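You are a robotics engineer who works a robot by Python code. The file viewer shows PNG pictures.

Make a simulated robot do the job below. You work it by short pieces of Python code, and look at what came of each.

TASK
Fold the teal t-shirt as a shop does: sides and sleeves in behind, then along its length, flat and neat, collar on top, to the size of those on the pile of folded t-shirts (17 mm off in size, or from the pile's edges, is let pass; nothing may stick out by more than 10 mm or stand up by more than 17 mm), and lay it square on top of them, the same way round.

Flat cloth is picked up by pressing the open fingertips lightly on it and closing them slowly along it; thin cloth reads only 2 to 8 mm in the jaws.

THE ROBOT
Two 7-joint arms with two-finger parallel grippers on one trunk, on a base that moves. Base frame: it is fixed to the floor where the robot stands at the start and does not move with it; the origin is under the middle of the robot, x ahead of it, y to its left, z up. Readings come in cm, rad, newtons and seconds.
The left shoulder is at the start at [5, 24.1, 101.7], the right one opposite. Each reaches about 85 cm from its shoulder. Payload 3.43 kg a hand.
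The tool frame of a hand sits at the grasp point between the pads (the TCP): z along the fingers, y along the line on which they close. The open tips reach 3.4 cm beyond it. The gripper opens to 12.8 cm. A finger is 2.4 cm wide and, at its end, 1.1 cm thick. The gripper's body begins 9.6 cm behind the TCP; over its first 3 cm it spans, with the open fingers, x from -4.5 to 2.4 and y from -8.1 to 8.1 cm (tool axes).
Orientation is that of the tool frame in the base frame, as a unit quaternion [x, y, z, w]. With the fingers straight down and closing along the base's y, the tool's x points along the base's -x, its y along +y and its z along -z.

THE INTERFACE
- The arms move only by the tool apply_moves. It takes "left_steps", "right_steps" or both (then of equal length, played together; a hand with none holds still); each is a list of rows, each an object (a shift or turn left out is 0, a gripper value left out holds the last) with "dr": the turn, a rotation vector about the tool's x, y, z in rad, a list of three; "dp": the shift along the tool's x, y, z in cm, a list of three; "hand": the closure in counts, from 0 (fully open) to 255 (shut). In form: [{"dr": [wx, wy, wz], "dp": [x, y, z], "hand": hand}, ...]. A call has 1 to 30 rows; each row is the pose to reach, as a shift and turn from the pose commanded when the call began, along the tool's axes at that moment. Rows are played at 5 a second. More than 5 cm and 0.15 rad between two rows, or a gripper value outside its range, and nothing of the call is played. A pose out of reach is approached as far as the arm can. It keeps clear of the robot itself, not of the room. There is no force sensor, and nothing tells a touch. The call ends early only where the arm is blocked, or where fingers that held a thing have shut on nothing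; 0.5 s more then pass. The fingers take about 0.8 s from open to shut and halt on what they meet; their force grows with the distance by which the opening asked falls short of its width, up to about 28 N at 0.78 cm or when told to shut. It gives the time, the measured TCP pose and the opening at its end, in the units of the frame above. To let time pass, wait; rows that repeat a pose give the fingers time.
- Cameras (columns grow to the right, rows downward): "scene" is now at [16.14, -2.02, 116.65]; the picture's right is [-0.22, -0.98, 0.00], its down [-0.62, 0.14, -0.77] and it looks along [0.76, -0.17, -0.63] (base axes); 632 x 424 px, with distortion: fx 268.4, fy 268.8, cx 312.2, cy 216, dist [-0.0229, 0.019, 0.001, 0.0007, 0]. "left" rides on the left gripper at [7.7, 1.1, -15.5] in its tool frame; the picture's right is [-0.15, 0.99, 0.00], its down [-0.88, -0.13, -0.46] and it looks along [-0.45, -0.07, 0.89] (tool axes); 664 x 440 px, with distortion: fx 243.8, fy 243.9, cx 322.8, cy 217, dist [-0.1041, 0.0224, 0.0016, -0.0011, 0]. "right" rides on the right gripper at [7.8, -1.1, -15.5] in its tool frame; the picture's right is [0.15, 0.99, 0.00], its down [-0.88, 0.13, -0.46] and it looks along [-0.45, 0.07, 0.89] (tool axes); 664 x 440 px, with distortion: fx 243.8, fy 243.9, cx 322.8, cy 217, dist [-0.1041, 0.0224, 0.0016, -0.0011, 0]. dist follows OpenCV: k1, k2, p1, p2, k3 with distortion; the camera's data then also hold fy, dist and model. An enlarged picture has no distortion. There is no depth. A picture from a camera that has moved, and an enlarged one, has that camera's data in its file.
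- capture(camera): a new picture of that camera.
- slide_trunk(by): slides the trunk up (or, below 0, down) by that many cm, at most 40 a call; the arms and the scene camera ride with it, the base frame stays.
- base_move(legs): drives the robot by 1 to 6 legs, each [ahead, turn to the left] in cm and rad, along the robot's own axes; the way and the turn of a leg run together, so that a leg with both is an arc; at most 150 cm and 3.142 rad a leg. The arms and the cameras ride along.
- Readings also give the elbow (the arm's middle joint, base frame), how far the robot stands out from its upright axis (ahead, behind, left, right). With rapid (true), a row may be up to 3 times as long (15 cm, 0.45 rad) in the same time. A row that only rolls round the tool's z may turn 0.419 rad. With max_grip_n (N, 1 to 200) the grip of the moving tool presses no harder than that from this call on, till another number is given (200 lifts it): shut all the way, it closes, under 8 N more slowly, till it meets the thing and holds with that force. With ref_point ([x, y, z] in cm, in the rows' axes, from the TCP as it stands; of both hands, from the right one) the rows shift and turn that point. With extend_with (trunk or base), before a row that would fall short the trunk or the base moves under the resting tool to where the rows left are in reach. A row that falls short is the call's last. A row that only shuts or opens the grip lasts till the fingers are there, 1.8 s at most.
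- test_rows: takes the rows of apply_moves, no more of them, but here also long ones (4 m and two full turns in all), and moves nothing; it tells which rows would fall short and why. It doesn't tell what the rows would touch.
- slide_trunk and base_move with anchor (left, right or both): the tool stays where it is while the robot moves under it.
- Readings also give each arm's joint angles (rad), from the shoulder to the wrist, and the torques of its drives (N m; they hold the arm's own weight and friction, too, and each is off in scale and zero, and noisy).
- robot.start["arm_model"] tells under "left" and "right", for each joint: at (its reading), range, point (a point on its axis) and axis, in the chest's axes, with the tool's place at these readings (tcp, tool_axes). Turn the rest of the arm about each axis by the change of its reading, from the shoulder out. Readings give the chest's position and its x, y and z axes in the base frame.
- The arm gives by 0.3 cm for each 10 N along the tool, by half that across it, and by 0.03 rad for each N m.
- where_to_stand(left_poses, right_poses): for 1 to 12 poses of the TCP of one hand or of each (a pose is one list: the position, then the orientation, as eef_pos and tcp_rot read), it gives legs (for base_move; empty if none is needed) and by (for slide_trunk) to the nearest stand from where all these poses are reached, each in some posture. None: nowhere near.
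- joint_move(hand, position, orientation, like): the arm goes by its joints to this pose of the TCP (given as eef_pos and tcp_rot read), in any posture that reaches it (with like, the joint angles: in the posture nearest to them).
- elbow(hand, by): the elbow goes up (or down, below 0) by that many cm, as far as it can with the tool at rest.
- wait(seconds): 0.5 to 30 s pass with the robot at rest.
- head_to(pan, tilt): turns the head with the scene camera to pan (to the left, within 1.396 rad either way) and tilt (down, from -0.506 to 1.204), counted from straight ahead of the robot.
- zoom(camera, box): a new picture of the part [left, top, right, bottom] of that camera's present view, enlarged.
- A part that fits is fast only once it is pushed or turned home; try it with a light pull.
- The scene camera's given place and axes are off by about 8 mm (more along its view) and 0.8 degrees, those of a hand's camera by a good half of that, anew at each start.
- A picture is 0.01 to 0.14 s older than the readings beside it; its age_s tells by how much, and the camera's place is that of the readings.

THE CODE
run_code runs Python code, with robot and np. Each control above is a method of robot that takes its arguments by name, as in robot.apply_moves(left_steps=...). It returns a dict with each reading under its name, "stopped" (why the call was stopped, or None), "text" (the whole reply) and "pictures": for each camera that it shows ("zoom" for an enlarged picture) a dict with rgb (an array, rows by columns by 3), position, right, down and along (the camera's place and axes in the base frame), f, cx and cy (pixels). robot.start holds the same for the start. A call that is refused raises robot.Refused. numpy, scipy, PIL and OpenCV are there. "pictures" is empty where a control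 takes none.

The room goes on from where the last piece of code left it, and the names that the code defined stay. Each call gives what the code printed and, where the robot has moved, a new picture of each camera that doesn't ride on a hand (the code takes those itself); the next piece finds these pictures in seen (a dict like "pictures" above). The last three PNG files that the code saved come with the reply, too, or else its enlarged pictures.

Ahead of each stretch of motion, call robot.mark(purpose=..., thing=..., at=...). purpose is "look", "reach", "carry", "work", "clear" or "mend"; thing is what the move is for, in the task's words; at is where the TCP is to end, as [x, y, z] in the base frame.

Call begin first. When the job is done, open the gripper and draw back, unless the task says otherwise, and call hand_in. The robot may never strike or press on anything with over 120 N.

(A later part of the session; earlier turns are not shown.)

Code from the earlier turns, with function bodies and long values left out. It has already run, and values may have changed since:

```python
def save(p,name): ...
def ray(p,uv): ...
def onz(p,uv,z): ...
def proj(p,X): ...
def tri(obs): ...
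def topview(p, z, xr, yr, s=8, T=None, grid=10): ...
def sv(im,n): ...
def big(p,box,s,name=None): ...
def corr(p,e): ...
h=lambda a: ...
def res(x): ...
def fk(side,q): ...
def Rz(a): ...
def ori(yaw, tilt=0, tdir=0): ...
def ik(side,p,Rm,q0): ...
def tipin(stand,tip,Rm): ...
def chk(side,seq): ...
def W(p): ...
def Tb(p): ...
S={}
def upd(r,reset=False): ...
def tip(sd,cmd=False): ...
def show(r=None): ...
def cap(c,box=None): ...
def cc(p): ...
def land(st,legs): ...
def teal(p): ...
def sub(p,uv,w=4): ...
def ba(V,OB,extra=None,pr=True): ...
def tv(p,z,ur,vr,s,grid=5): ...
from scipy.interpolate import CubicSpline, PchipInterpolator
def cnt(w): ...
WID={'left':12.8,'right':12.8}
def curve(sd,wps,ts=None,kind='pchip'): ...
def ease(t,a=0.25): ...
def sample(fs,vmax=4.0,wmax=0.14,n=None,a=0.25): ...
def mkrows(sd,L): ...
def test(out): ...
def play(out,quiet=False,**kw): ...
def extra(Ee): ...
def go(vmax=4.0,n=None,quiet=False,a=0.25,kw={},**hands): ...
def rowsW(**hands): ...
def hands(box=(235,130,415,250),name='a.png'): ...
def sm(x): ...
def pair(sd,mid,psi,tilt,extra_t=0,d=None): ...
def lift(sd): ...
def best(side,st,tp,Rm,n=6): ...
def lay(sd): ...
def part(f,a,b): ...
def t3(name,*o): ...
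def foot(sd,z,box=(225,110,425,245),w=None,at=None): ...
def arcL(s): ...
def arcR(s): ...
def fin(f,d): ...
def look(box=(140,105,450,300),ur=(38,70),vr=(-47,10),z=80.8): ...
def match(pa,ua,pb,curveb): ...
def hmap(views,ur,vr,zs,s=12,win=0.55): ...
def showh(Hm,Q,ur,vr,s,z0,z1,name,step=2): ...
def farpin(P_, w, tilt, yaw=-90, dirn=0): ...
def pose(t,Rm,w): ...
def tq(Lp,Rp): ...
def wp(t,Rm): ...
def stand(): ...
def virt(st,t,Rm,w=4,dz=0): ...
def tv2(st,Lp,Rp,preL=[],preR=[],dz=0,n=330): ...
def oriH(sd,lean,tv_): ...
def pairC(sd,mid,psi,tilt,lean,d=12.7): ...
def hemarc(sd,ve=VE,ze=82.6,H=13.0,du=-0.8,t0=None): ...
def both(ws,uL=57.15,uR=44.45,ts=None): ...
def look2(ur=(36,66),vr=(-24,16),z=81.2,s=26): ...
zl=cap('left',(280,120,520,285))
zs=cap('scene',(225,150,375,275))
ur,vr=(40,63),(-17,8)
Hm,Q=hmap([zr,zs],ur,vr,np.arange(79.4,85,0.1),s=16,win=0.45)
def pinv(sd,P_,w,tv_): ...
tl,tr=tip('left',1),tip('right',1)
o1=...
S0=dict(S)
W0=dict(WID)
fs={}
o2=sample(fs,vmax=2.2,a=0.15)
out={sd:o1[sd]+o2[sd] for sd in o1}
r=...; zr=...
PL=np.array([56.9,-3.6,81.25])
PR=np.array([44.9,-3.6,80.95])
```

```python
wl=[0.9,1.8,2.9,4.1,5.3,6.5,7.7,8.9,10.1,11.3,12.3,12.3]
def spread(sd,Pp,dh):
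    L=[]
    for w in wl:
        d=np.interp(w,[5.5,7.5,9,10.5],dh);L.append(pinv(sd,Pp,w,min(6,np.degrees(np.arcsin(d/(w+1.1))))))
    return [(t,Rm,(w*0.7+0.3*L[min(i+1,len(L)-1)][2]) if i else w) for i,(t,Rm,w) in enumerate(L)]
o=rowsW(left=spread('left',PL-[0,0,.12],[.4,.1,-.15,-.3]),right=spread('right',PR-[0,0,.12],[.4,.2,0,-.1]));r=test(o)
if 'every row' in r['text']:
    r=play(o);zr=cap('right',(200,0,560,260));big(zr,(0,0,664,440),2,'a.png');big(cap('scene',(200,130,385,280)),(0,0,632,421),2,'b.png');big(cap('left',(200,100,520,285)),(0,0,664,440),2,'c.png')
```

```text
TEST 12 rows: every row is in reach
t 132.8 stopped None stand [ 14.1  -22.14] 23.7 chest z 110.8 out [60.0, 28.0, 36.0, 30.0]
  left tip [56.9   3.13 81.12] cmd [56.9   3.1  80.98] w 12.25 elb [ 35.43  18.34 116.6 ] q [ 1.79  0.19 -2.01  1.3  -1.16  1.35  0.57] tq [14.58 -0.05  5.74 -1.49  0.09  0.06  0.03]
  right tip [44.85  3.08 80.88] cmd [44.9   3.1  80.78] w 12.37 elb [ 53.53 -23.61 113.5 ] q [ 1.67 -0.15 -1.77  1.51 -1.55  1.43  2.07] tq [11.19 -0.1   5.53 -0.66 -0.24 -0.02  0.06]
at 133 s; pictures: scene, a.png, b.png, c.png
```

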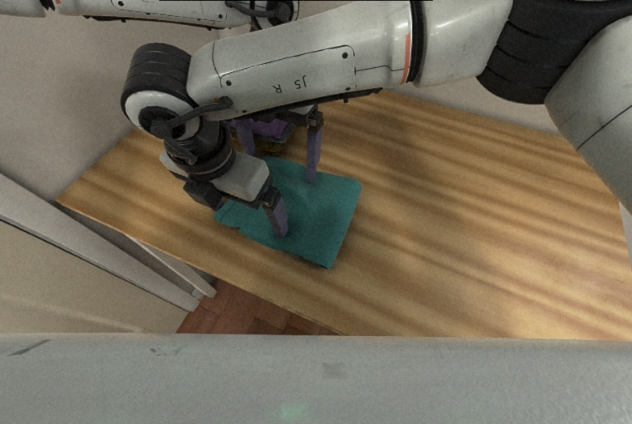

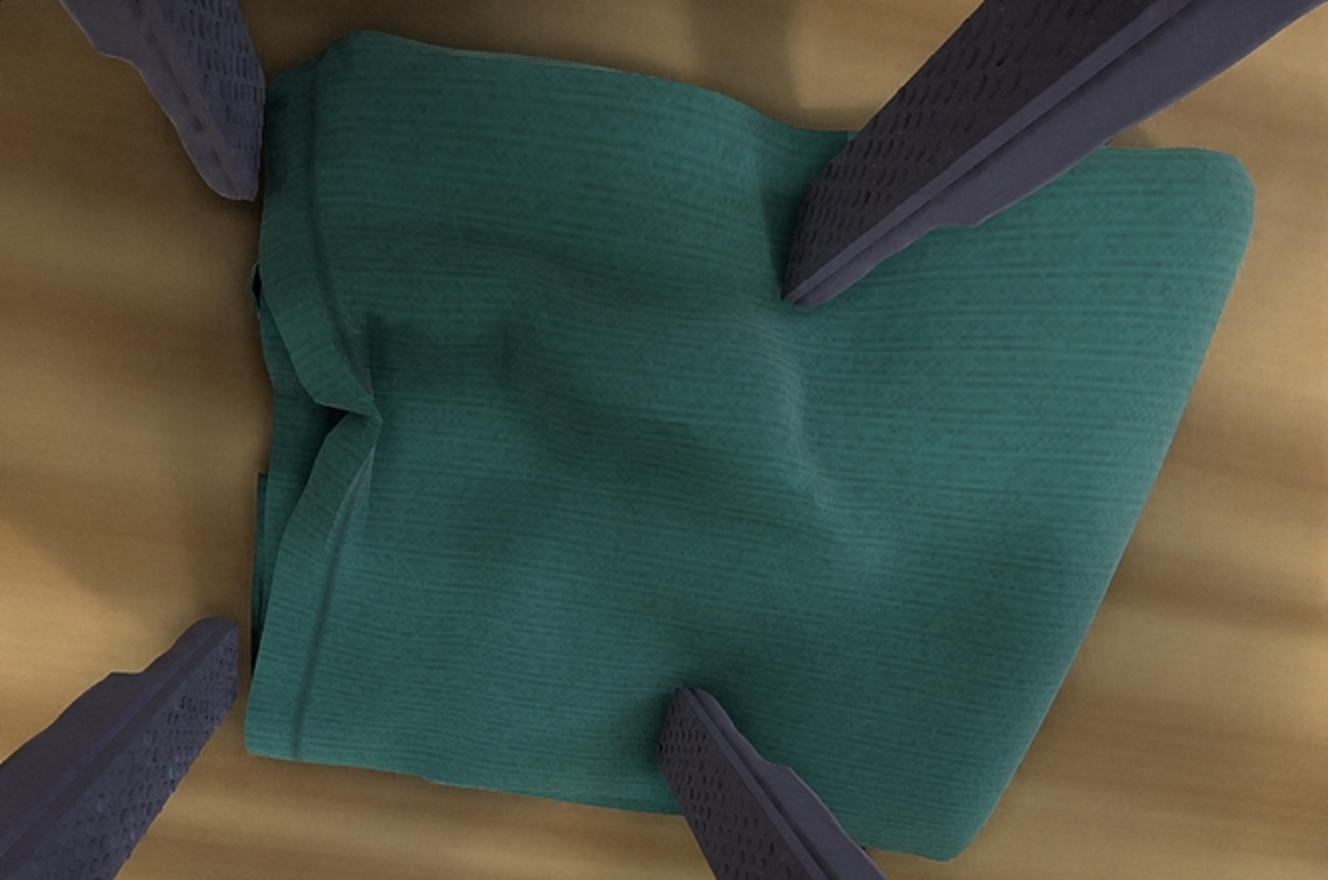

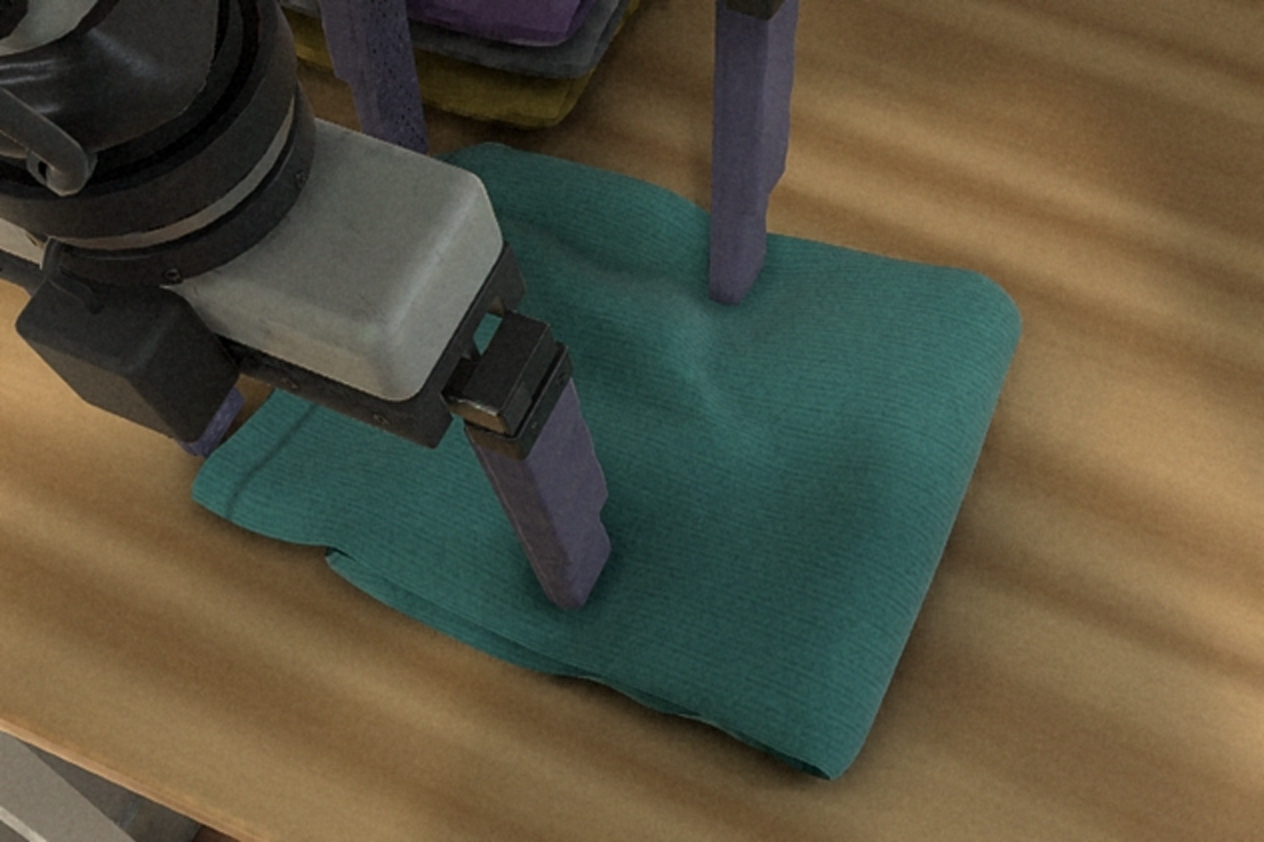

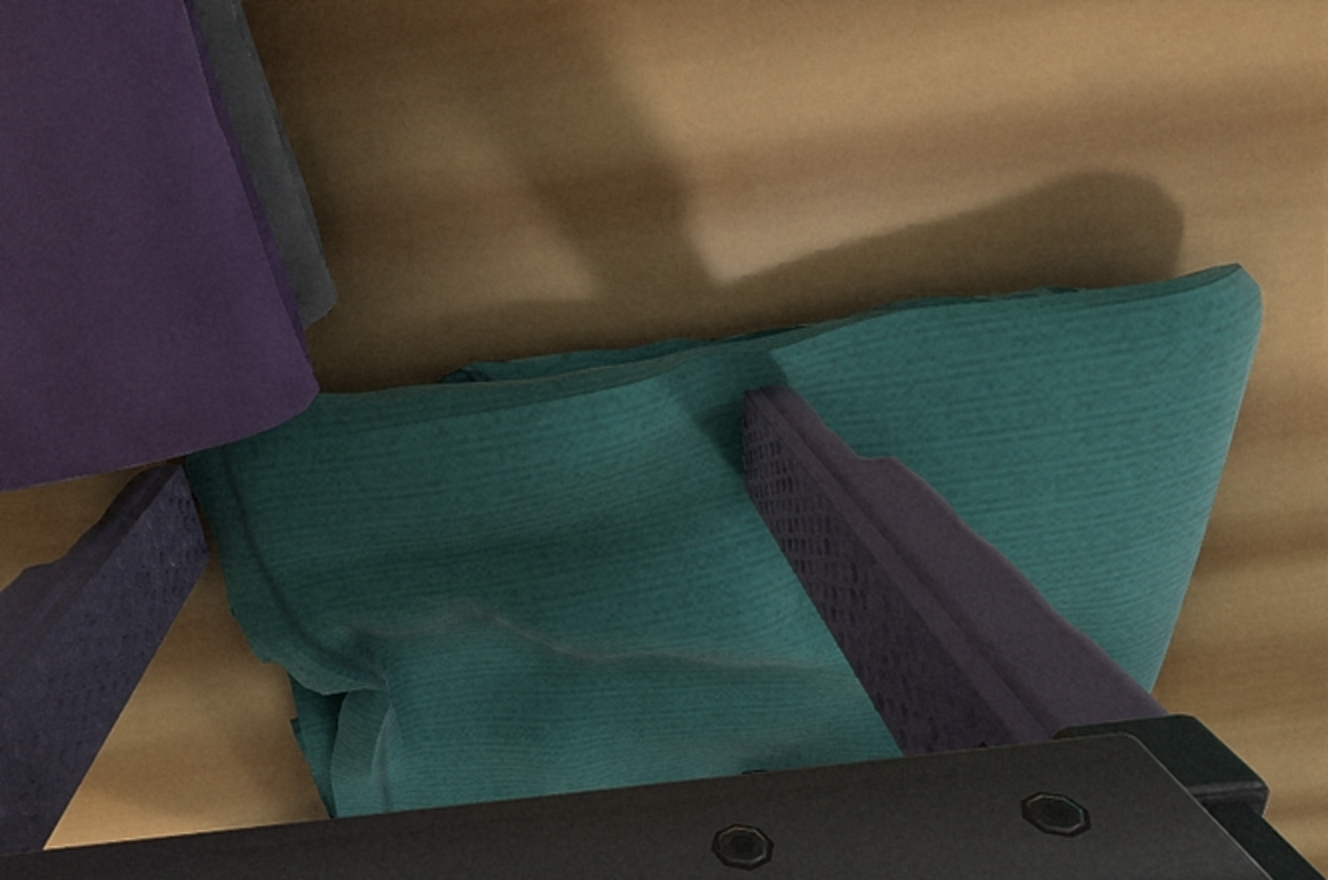

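```python
robot.mark(purpose='reach',thing='teal t-shirt (the fold, to carry it)',at=list(W([45,-12.4,85])))
tl,tr=tip('left',1),tip('right',1)
fs={sd:curve(sd,[(t+[0,-0.5,3.4],None,12.3),((u,-8,86.3),oriH(sd,7,0),6),((u,-12.4,85.5),oriH(sd,7,0),4.4)],ts=[0.22,0.68,1]) for sd,t,u in(('left',tl,57.5),('right',tr,44.9))}
out=sample(fs,vmax=3,a=0.2);r=test(out)
if 'every row' in r['text']:
    r=play(out);zr=cap('right',(70,10,400,260));big(zr,(0,0,664,440),2,'a.png');zs=cap('scene',(205,140,385,280));big(zs,(0,0,632,421),2,'b.png');zl=cap('left',(110,90,400,285));big(zl,(0,0,664,440),2,'c.png')
```

```text
TEST 13 rows: every row is in reach
t 135.6 stopped None stand [ 14.1  -22.14] 23.7 chest z 110.84 out [55.0, 28.0, 30.0, 38.0]
  left tip [ 57.5  -12.34  85.59] cmd [ 57.5 -12.4  85.5] w 4.43 elb [ 39.12   7.47 118.3 ] q [ 1.84 -0.18 -1.92  1.13 -1.06  1.43  0.78] tq [13.18  2.19  5.25 -1.86  0.   -0.03  0.04]
  right tip [ 44.86 -12.39  85.46] cmd [ 44.9 -12.4  85.5] w 4.46 elb [ 58.54 -36.77 117.1 ] q [ 1.79  0.3  -1.71  2.17 -1.53  1.48  2.26] tq [10.1  -1.15  5.55 -0.96 -0.13  0.19 -0.01]
at 136 s; pictures: scene, a.png, b.png, c.png
```

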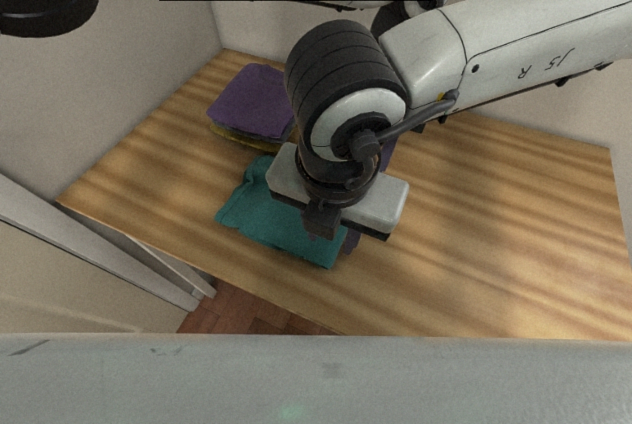

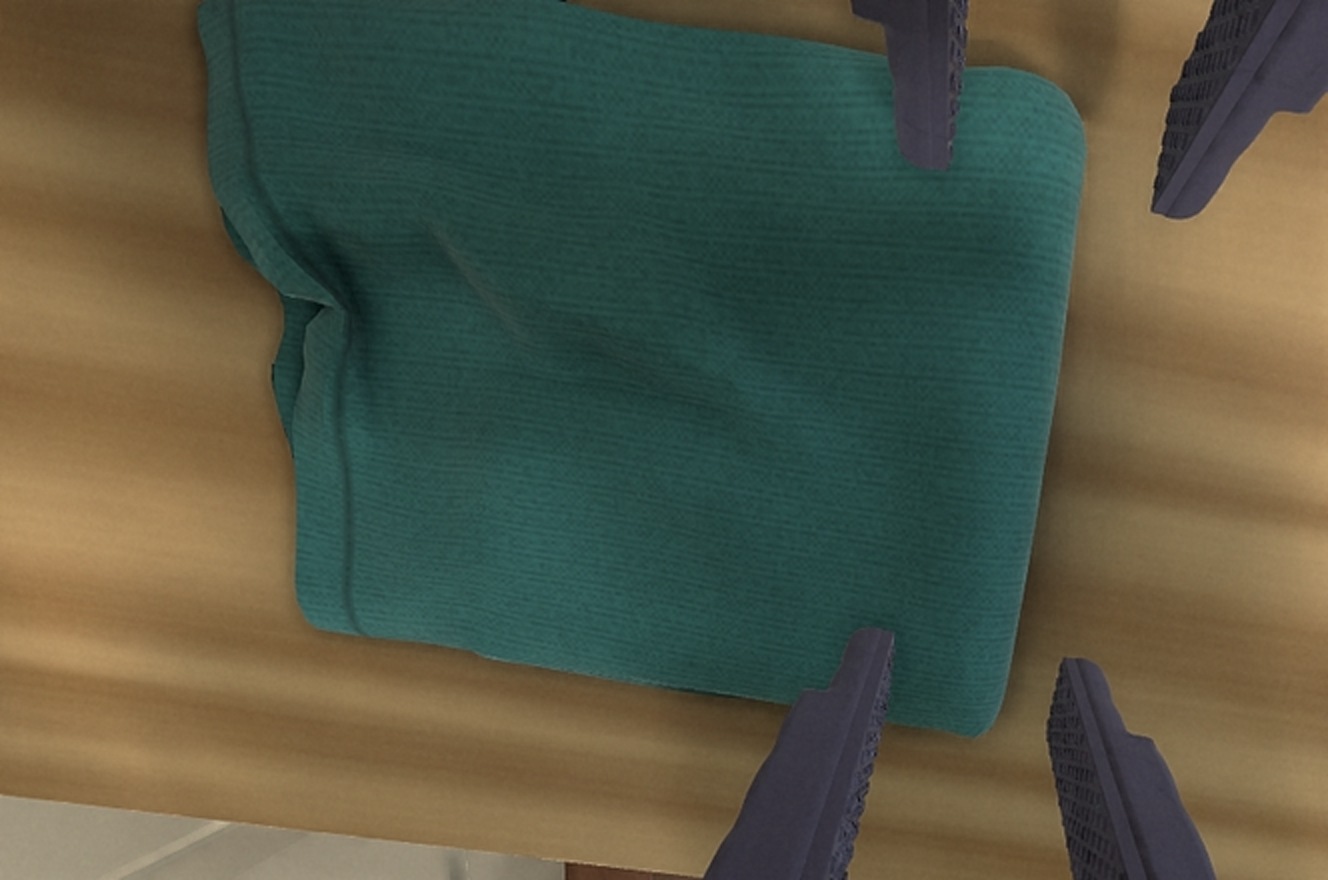

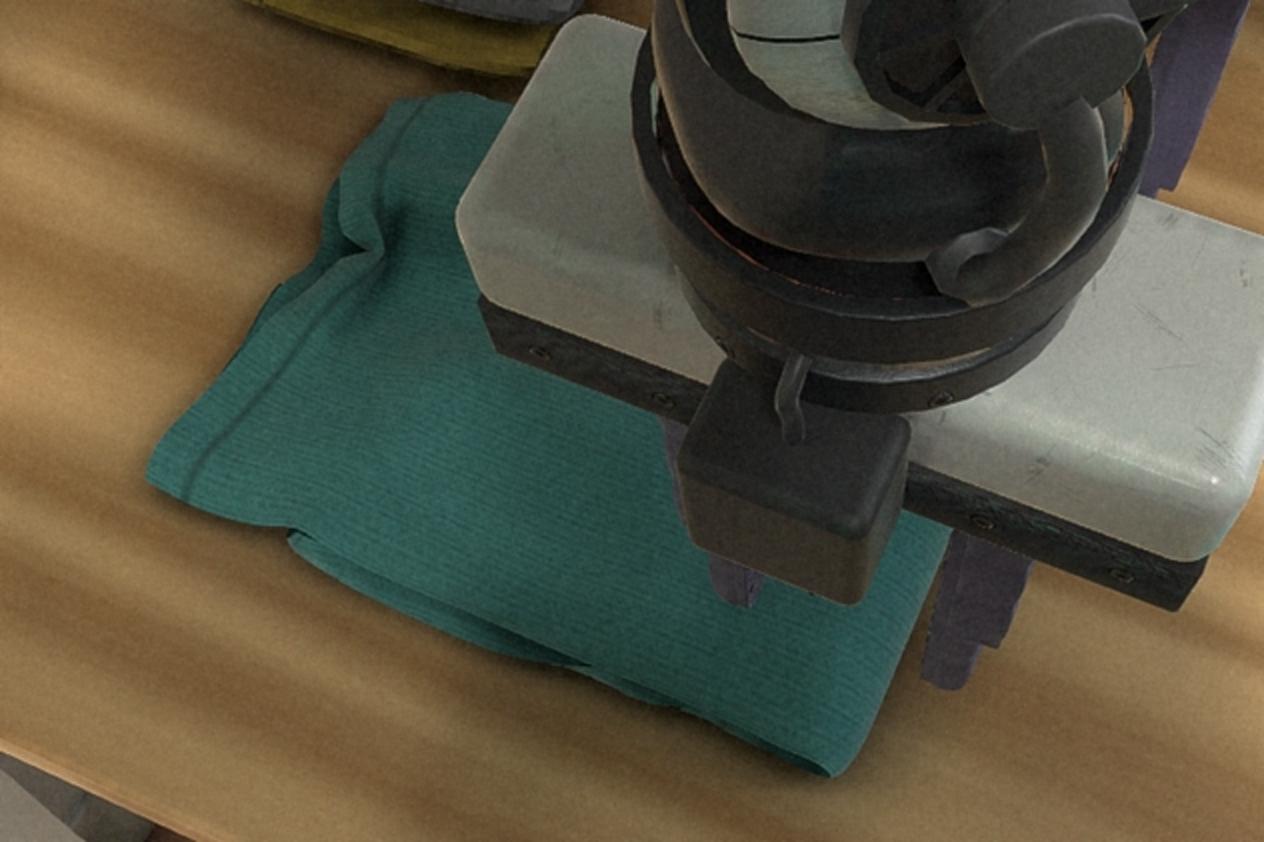

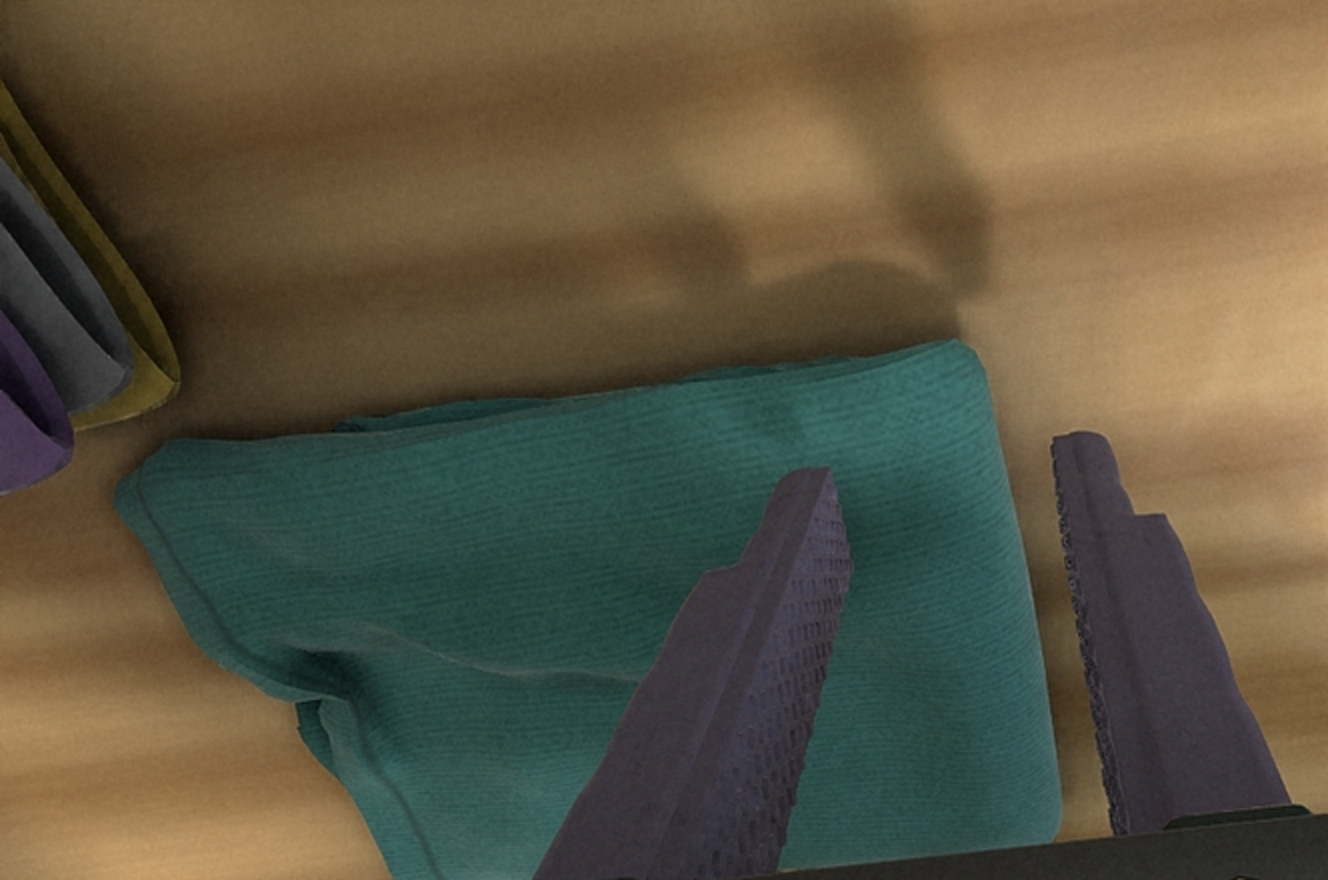

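```python
ur,vr=(40,63),(-17,11);Hm,Q=hmap([zr,zl],ur,vr,np.arange(79.4,85,0.08),s=16,win=0.45);showh(Hm,Q,ur,vr,16,79.8,84.5,'c.png',step=1.5)
sv(np.hstack([tv(zr,81.3,ur,vr,23,2),tv(zl,81.3,ur,vr,23,2)]),'a.png')
for u in(45,48,51,54,57.5):
    i=int((ur[1]-u)*16);print(u,[(v,round(float(Hm[i,int((vr[1]-v)*16)]-79.8),1)) for v in(-13.5,-13,-12.5,-12,-11,-10,-9,-8,-7) if Q[i,int((vr[1]-v)*16)]>0.3])
for n,a,b in(('hem near',(305,625),(150,478)),('shoulder near',(472,655),(289,537)),('nose near',(975,737),(835,775))):
    X,e=tri([(cc(zr),h(a)),(cc(zs),h(b))]);print(n,Tb(X),e)
```

```text
45 [(-13.5, 2.4), (-13, 2.3), (-12.5, 0.0), (-12, -0.3)]
48 [(-13.5, 2.8), (-13, 2.8), (-12.5, 2.5), (-12, 2.8), (-11, 3.0)]
51 [(-13.5, 2.6), (-13, 2.6), (-12.5, 2.6), (-12, 5.0), (-11, 3.2), (-9, 3.5)]
54 [(-13.5, 2.7), (-13, 2.7), (-12.5, 3.1), (-11, 3.3), (-10, 3.9), (-9, 4.5)]
57.5 [(-13.5, 2.6), (-12, 3.4), (-11, 4.9), (-10, 4.1), (-9, -0.4), (-8, 5.0), (-7, 2.6)]
hem near [42.3   8.67 80.64] [0.13, 0.13]
shoulder near [42.16  3.57 80.84] [0.04, 0.04]
nose near [ 41.89 -13.35  81.02] [0.22, 0.22]
at 136 s; pictures: c.png, a.png
```

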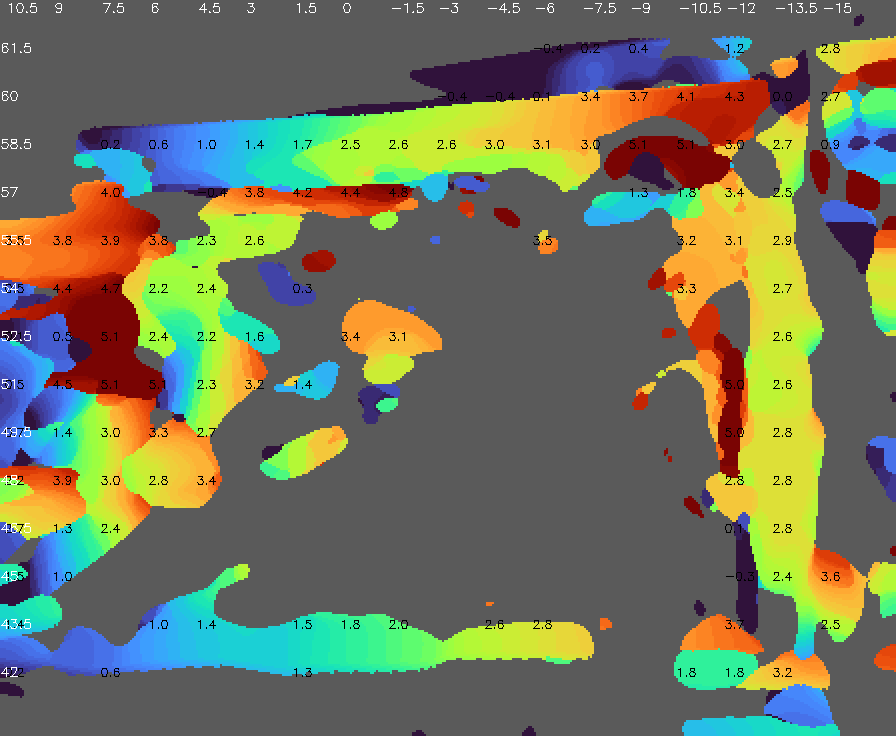

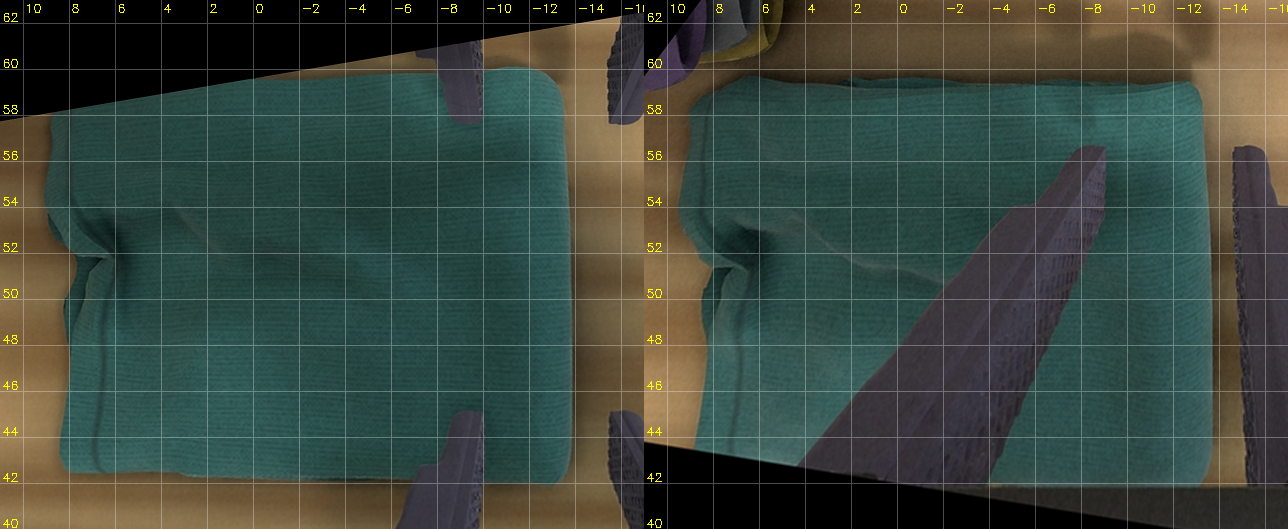

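```python
go(left=[((57.4,-12.75,81.65),None,3.8)],right=[((44.7,-12.75,81.45),None,3.8)],n=5)
Z=hands((225,60,425,245),'b.png')
ws=[3.3,2.8,2.3,1.8,1.3,0,0,0]
robot.mark(purpose='work',thing='teal t-shirt (pinch the fold)',at=list(W([44.7,-11.3,84.9])))
sh=lambda w:(3.8-max(w,0.8))/2
r=play(rowsW(left=[((57.4,-12.75+sh(w),81.65),None,w) for w in ws],right=[((44.7,-12.75+sh(w),81.45),None,w) for w in ws]))
zr=cap('right',(200,10,450,240));big(zr,(0,0,664,440),2,'a.png');Z=hands((225,110,425,245),'c.png')
```

```text
t 137.1 stopped None stand [ 14.1  -22.14] 23.7 chest z 110.84 out [54.0, 28.0, 30.0, 38.0]
  left tip [ 57.38 -12.68  81.7 ] cmd [ 57.4  -12.75  81.65] w 3.84 elb [ 39.6    7.05 116.3 ] q [ 1.78 -0.19 -1.96  1.13 -1.1   1.37  0.79] tq [13.78  2.27  5.5  -1.43  0.08  0.05  0.01]
  right tip [ 44.7  -12.76  81.45] cmd [ 44.7  -12.75  81.45] w 3.84 elb [ 58.83 -36.34 114.8 ] q [ 1.72  0.29 -1.79  2.18 -1.65  1.43  2.29] tq [10.34 -0.42  5.48 -0.35 -0.07  0.15 -0.03]
t 139.1 stopped None stand [ 14.1  -22.14] 23.7 chest z 110.67 out [55.0, 28.0, 30.0, 36.0]
  left tip [ 57.37 -11.22  81.71] cmd [ 57.4  -11.25  81.65] w 0.47 elb [ 39.38   8.34 116.4 ] q [ 1.78 -0.15 -1.96  1.16 -1.1   1.37  0.78] tq [13.55  1.6   5.21 -2.28 -0.04  0.18 -0.04]
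  right tip [ 44.7  -11.27  81.5 ] cmd [ 44.7  -11.25  81.45] w 0.62 elb [ 58.55 -34.93 115.2 ] q [ 1.73  0.25 -1.79  2.13 -1.63  1.42  2.28] tq [ 9.7  -1.    5.45 -0.02 -0.14 -0.09  0.04]
at 139 s; pictures: scene, b.png, a.png, c.png
```

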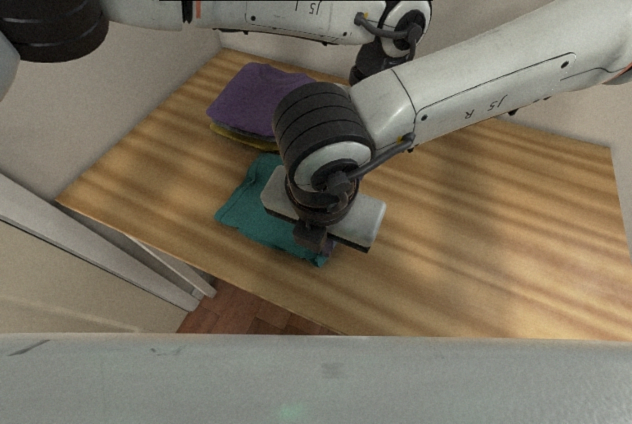

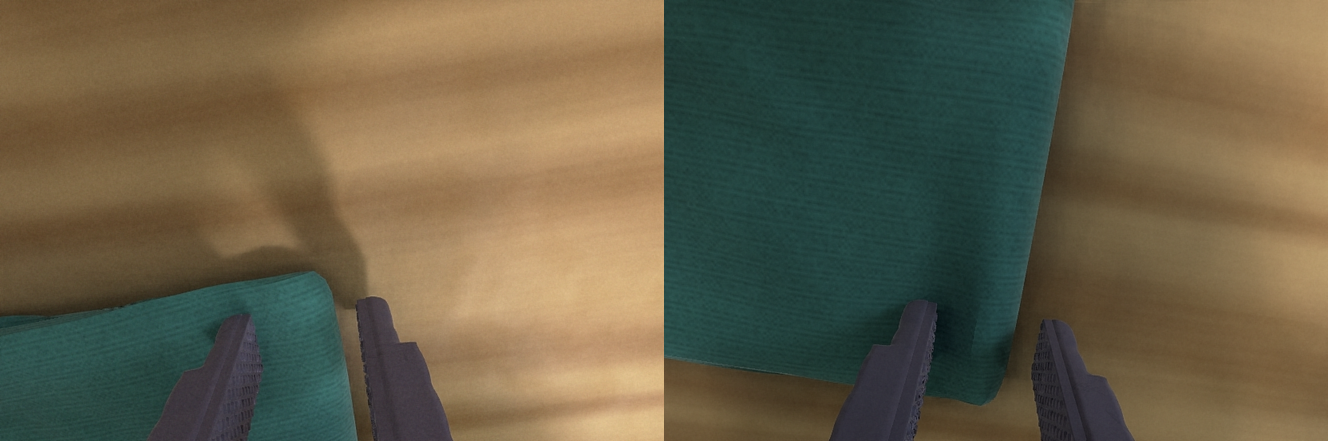

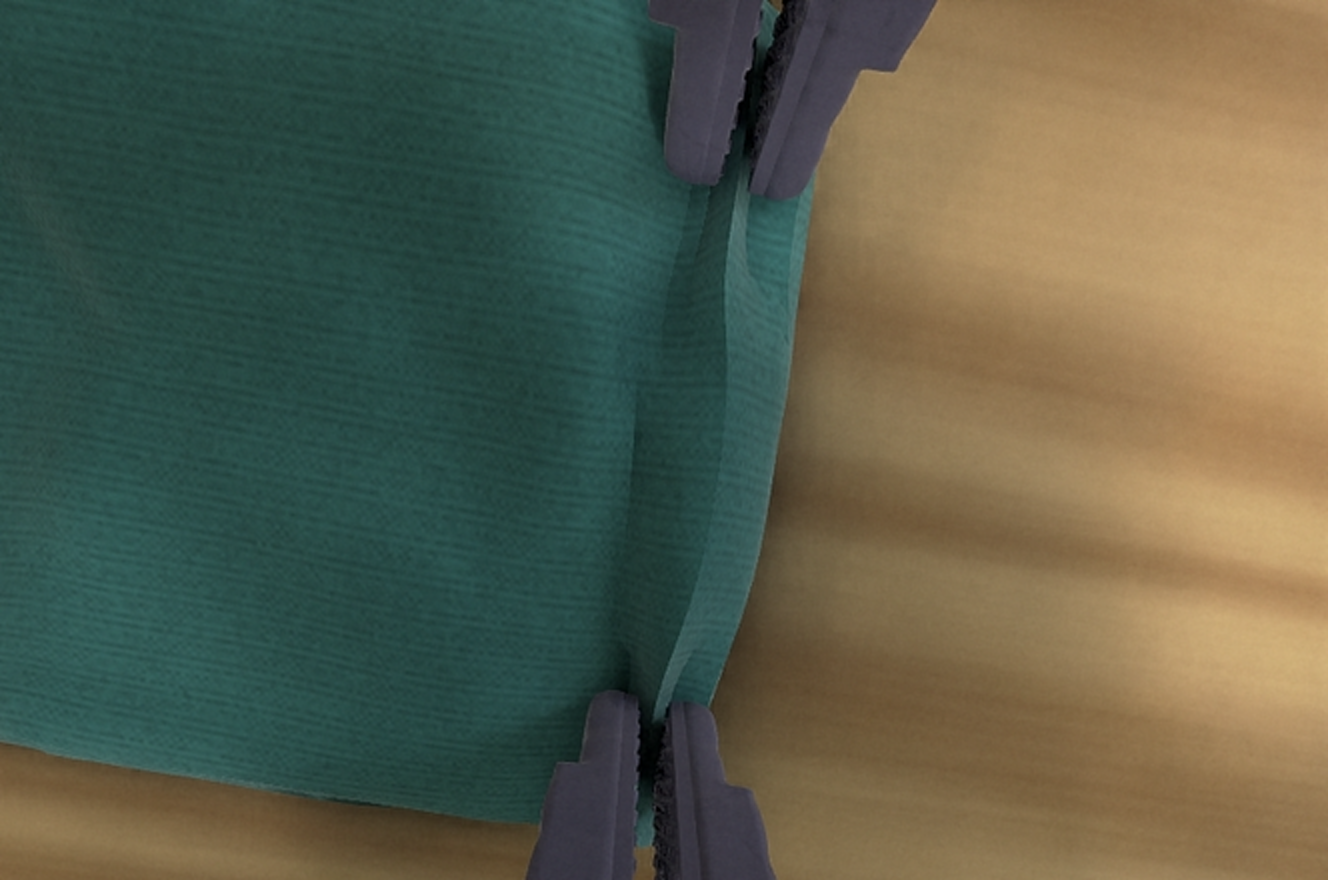

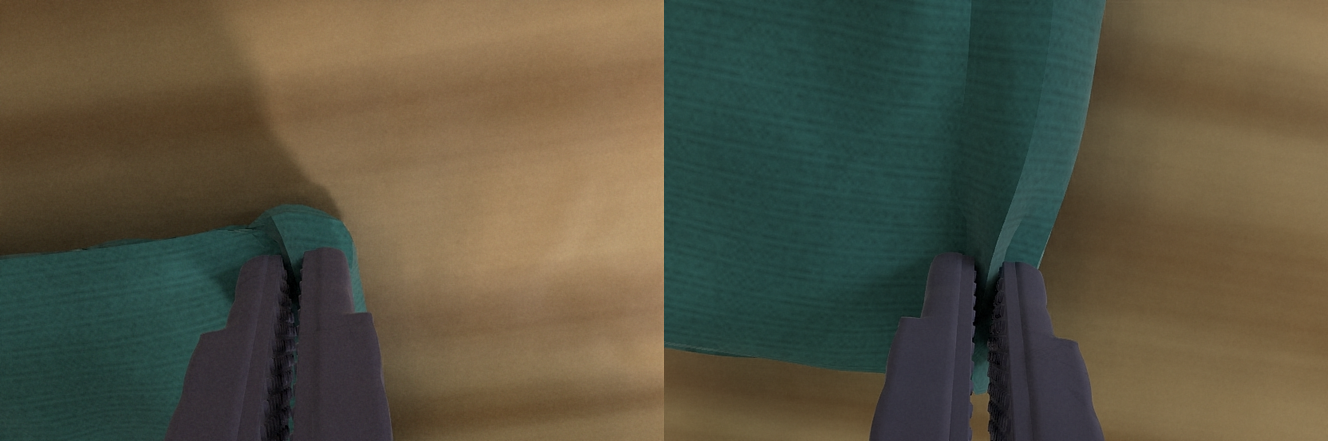

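```python
tl,tr=tip('left',1),tip('right',1);m0=(tl+tr)/2;DC=np.linalg.norm((tl-tr)[:2]);dz0=(tl-tr)[2];print(m0,DC,dz0)
def carry(keys):
    ts=[k[0] for k in keys];F=PchipInterpolator(ts,np.array([list(k[1])+list(k[2:]) for k in keys],float))
    def mk(sd):
        def f(s):
            x=F(s);t,Rm=pairC(sd,x[:3],x[3],x[4],x[5],DC);t[2]+=(1 if sd=='left' else -1)*x[6]/2;return t,Rm,0
        return f
    return {sd:mk(sd) for sd in('left','right')}
K1=[(0,m0,0,0,7,dz0),(0.25,(51.1,-9.5,88.5),0,0,7,0),(0.55,(51.6,-5.5,97),0,0,7,0),(0.78,(54,-2,104),8,5,7,0),(1,(59,1,108.5),35,18,7.5,0)]
fs=carry(K1);out=sample(fs,vmax=2.6,a=0.15);r=test(out)
if 'every row' in r['text']:
    robot.mark(purpose='carry',thing='folded teal t-shirt to the pile',at=list(W([59,7.5,89])))
    r=play(out);pl,pr=cap('left'),cap('right');sv(np.hstack([pl['rgb'],pr['rgb']]),'a.png');big(cap('scene',(170,0,470,200)),(0,0,632,421),2,'b.png')
```

```text
[ 51.05 -11.25  81.55] 12.699999999999996 0.20000000000000284
TEST 22 rows: every row is in reach
t 143.8 stopped None stand [ 14.1  -22.14] 23.7 chest z 110.85 out [68.0, 28.0, 33.0, 30.0]
  left tip [ 64.27   4.66 108.52] cmd [ 64.2    4.64 108.5 ] w 0.31 elb [ 33.77  15.67 124.8 ] q [ 2.05  0.14 -1.77  0.68 -0.84  1.73  0.8 ] tq [16.    1.23  4.66 -1.98  0.35 -0.27  0.05]
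  right tip [ 53.83  -2.65 108.51] cmd [ 53.8   -2.64 108.5 ] w 0.5 elb [ 47.13 -27.76 131.5 ] q [ 2.33 -0.11 -1.78  1.2  -1.05  1.8   0.98] tq [11.57  3.64  3.86 -3.89 -0.24  0.27 -0.14]
at 144 s; pictures: scene, a.png, b.png
```

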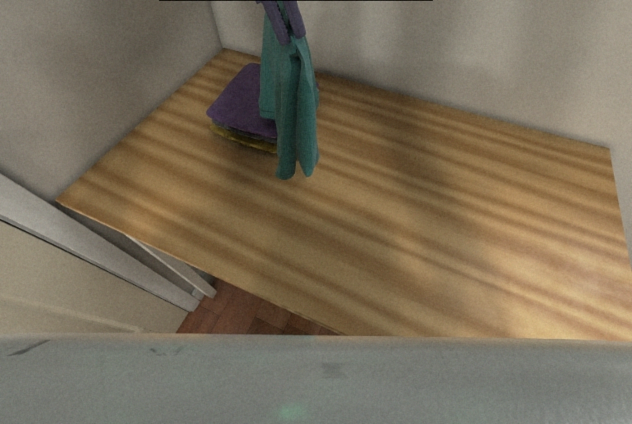

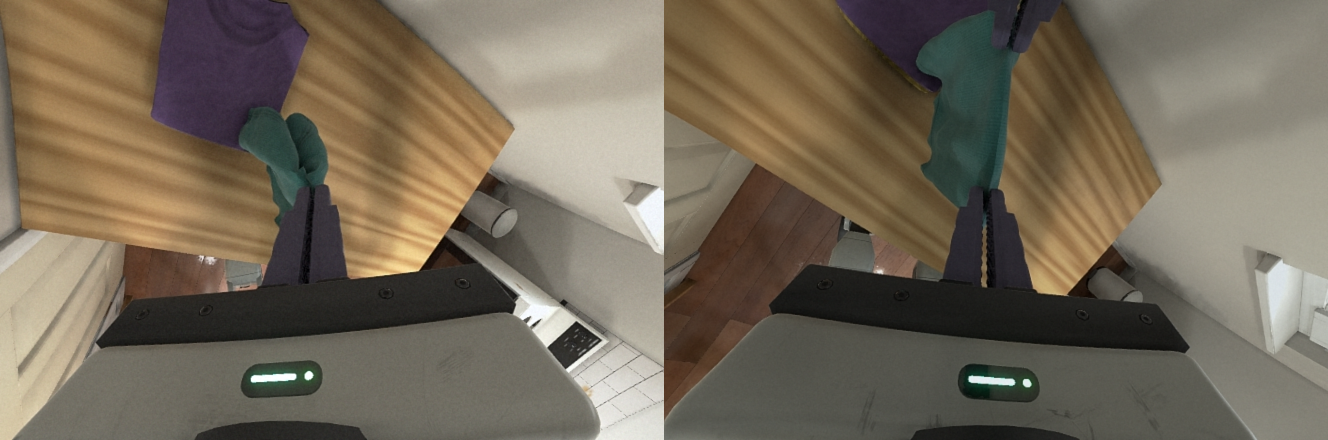

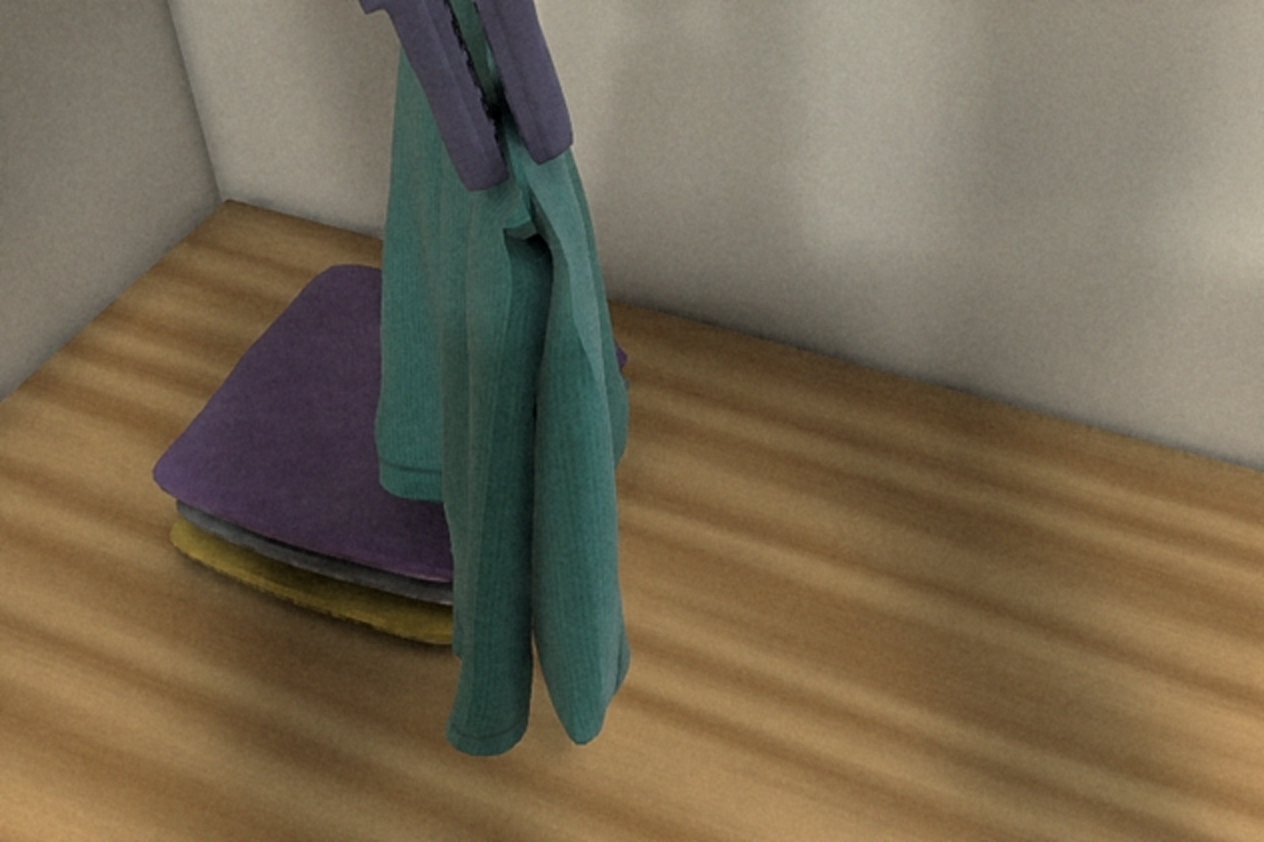

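```python
zl=cap('left',(215,90,375,240));big(zl,(0,0,664,440),2,'a.png');zr=cap('right',(200,0,420,240));big(zr,(0,0,664,440),2,'b.png');zs=cap('scene',(235,80,355,190));big(zs,(0,0,632,421),2,'c.png')
```

```text
at 145 s; pictures: a.png, b.png, c.png
```

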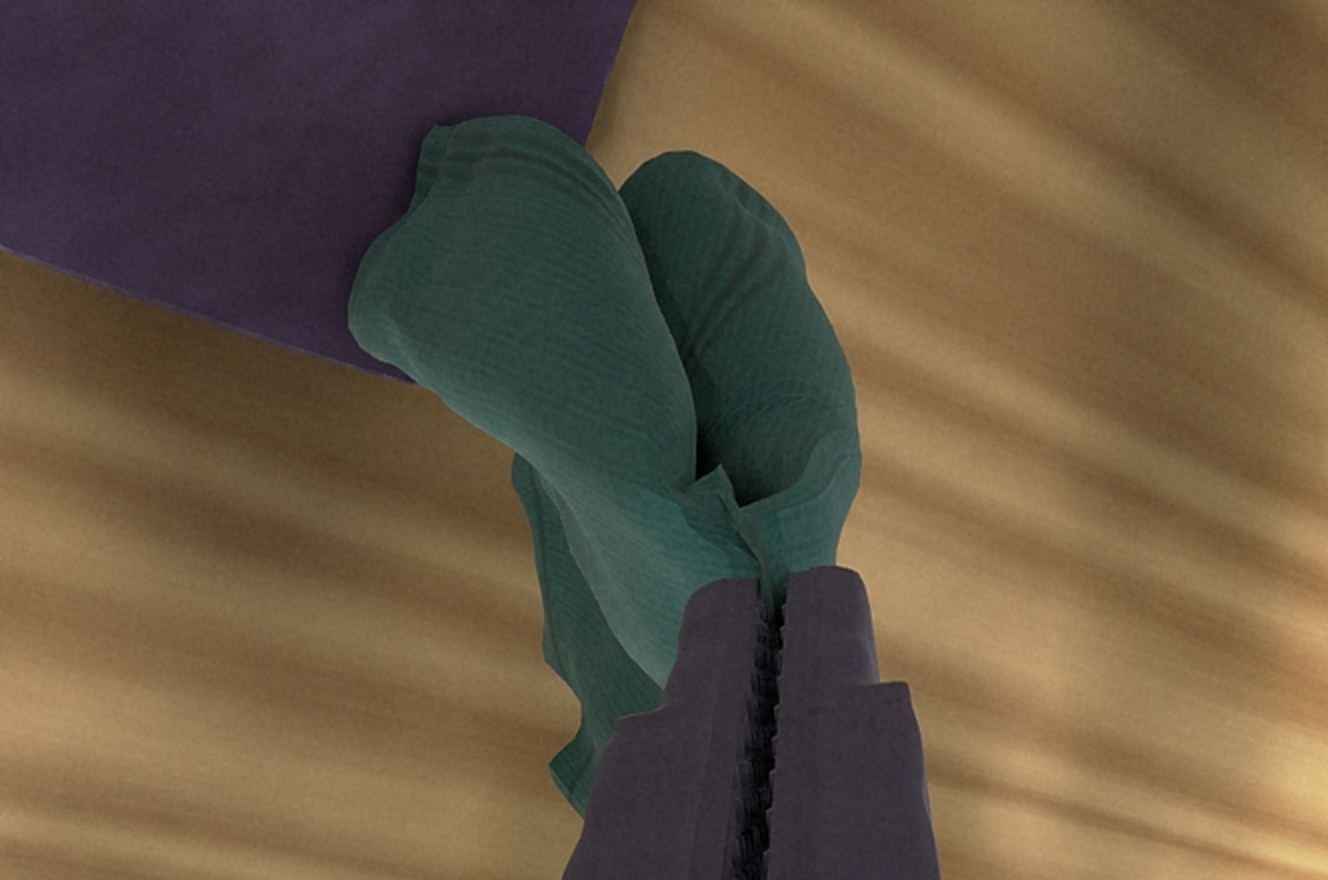

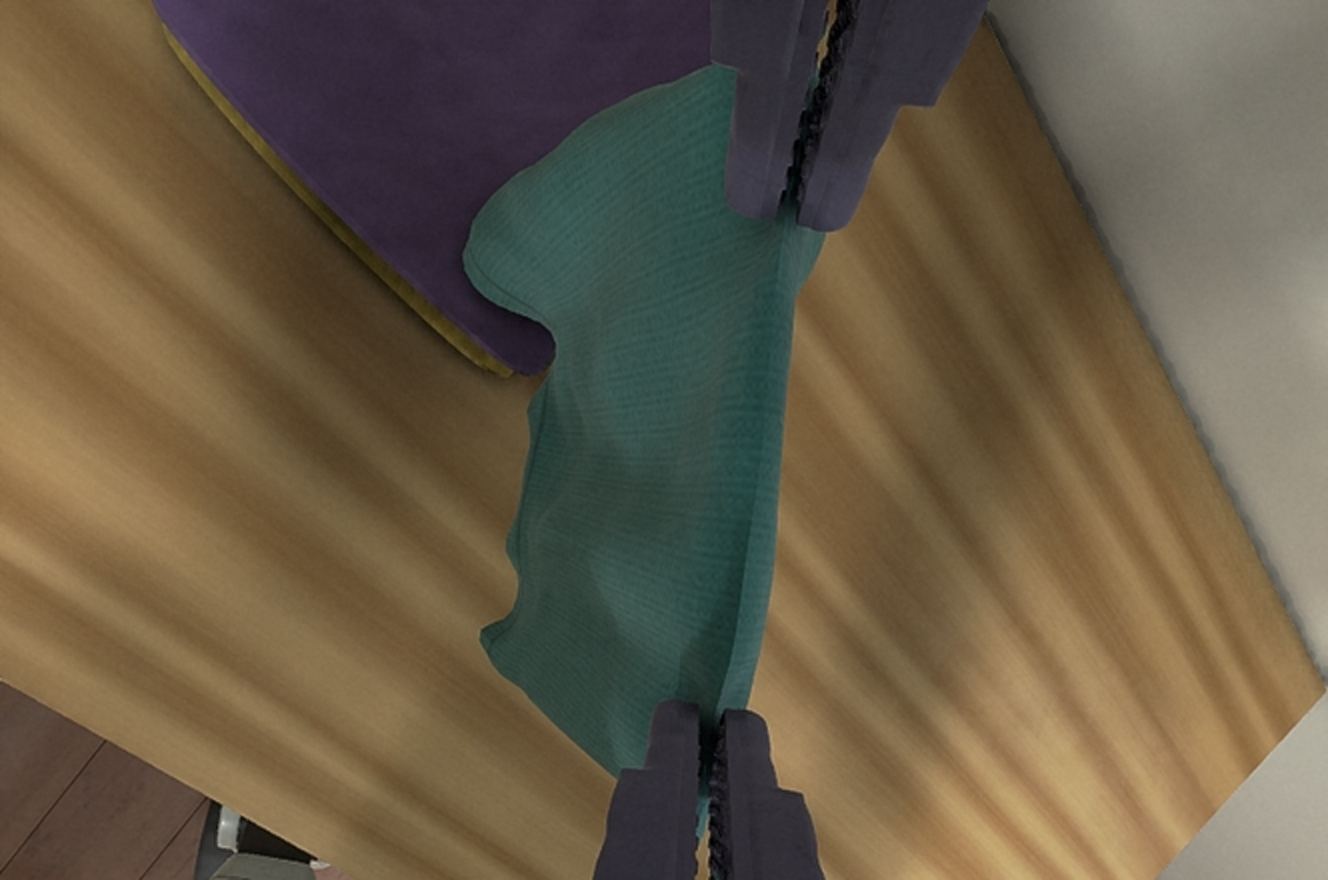

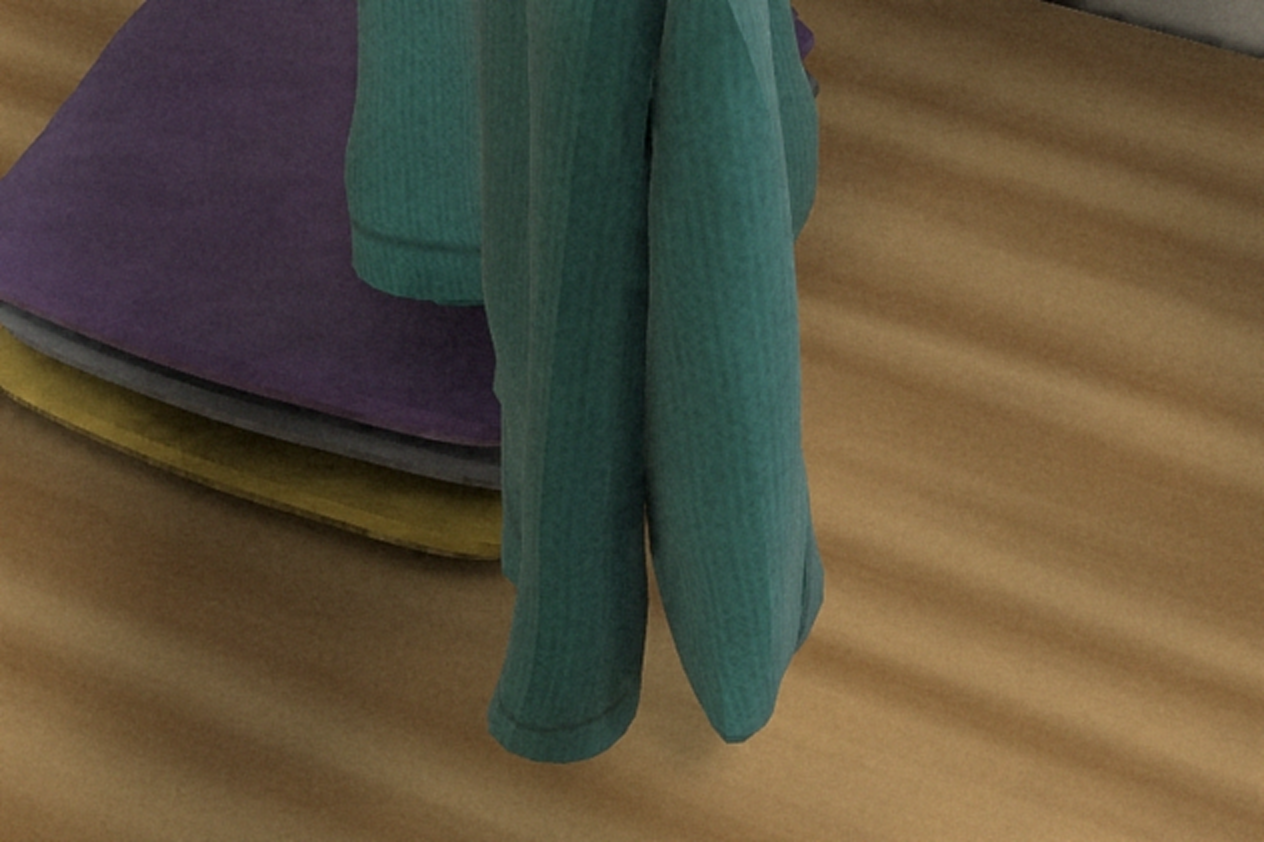

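```python
K2=[(0,(59,1,108.5),35,18,7.5,0),(0.17,(68,8,109.3),70,38,8.5,0),(0.33,(80,13.2,109),89,55,9,0),(0.43,(85,14.1,107.2),90,60,9,0),(0.52,(81.8,14.1,105.2),90,60,9,0),(0.63,(76.5,14.1,102),90,60,9,0),(0.77,(70.3,14.05,96.6),90,62,9,0),(0.91,(65.6,14,90.2),90,64,9.5,0),(1,(63.8,14,87.9),90,64,10,0)]
fs=carry(K2);out=sample(fs,vmax=2.6,a=0.1);r=test(out)
fin_={sd:[pose(*pairC(sd,(62,14,87.2),90,64,10,DC),0),pose(*pairC(sd,(58.5,14,89.3),90,60,10,DC),0)] for sd in fs}
r=test({sd:out[sd][::2]+[out[sd][-1]]+fin_[sd] for sd in fs})
```

```text
TEST 42 rows: every row is in reach
TEST 24 rows: every row is in reach
at 145 s; pictures: scene
```

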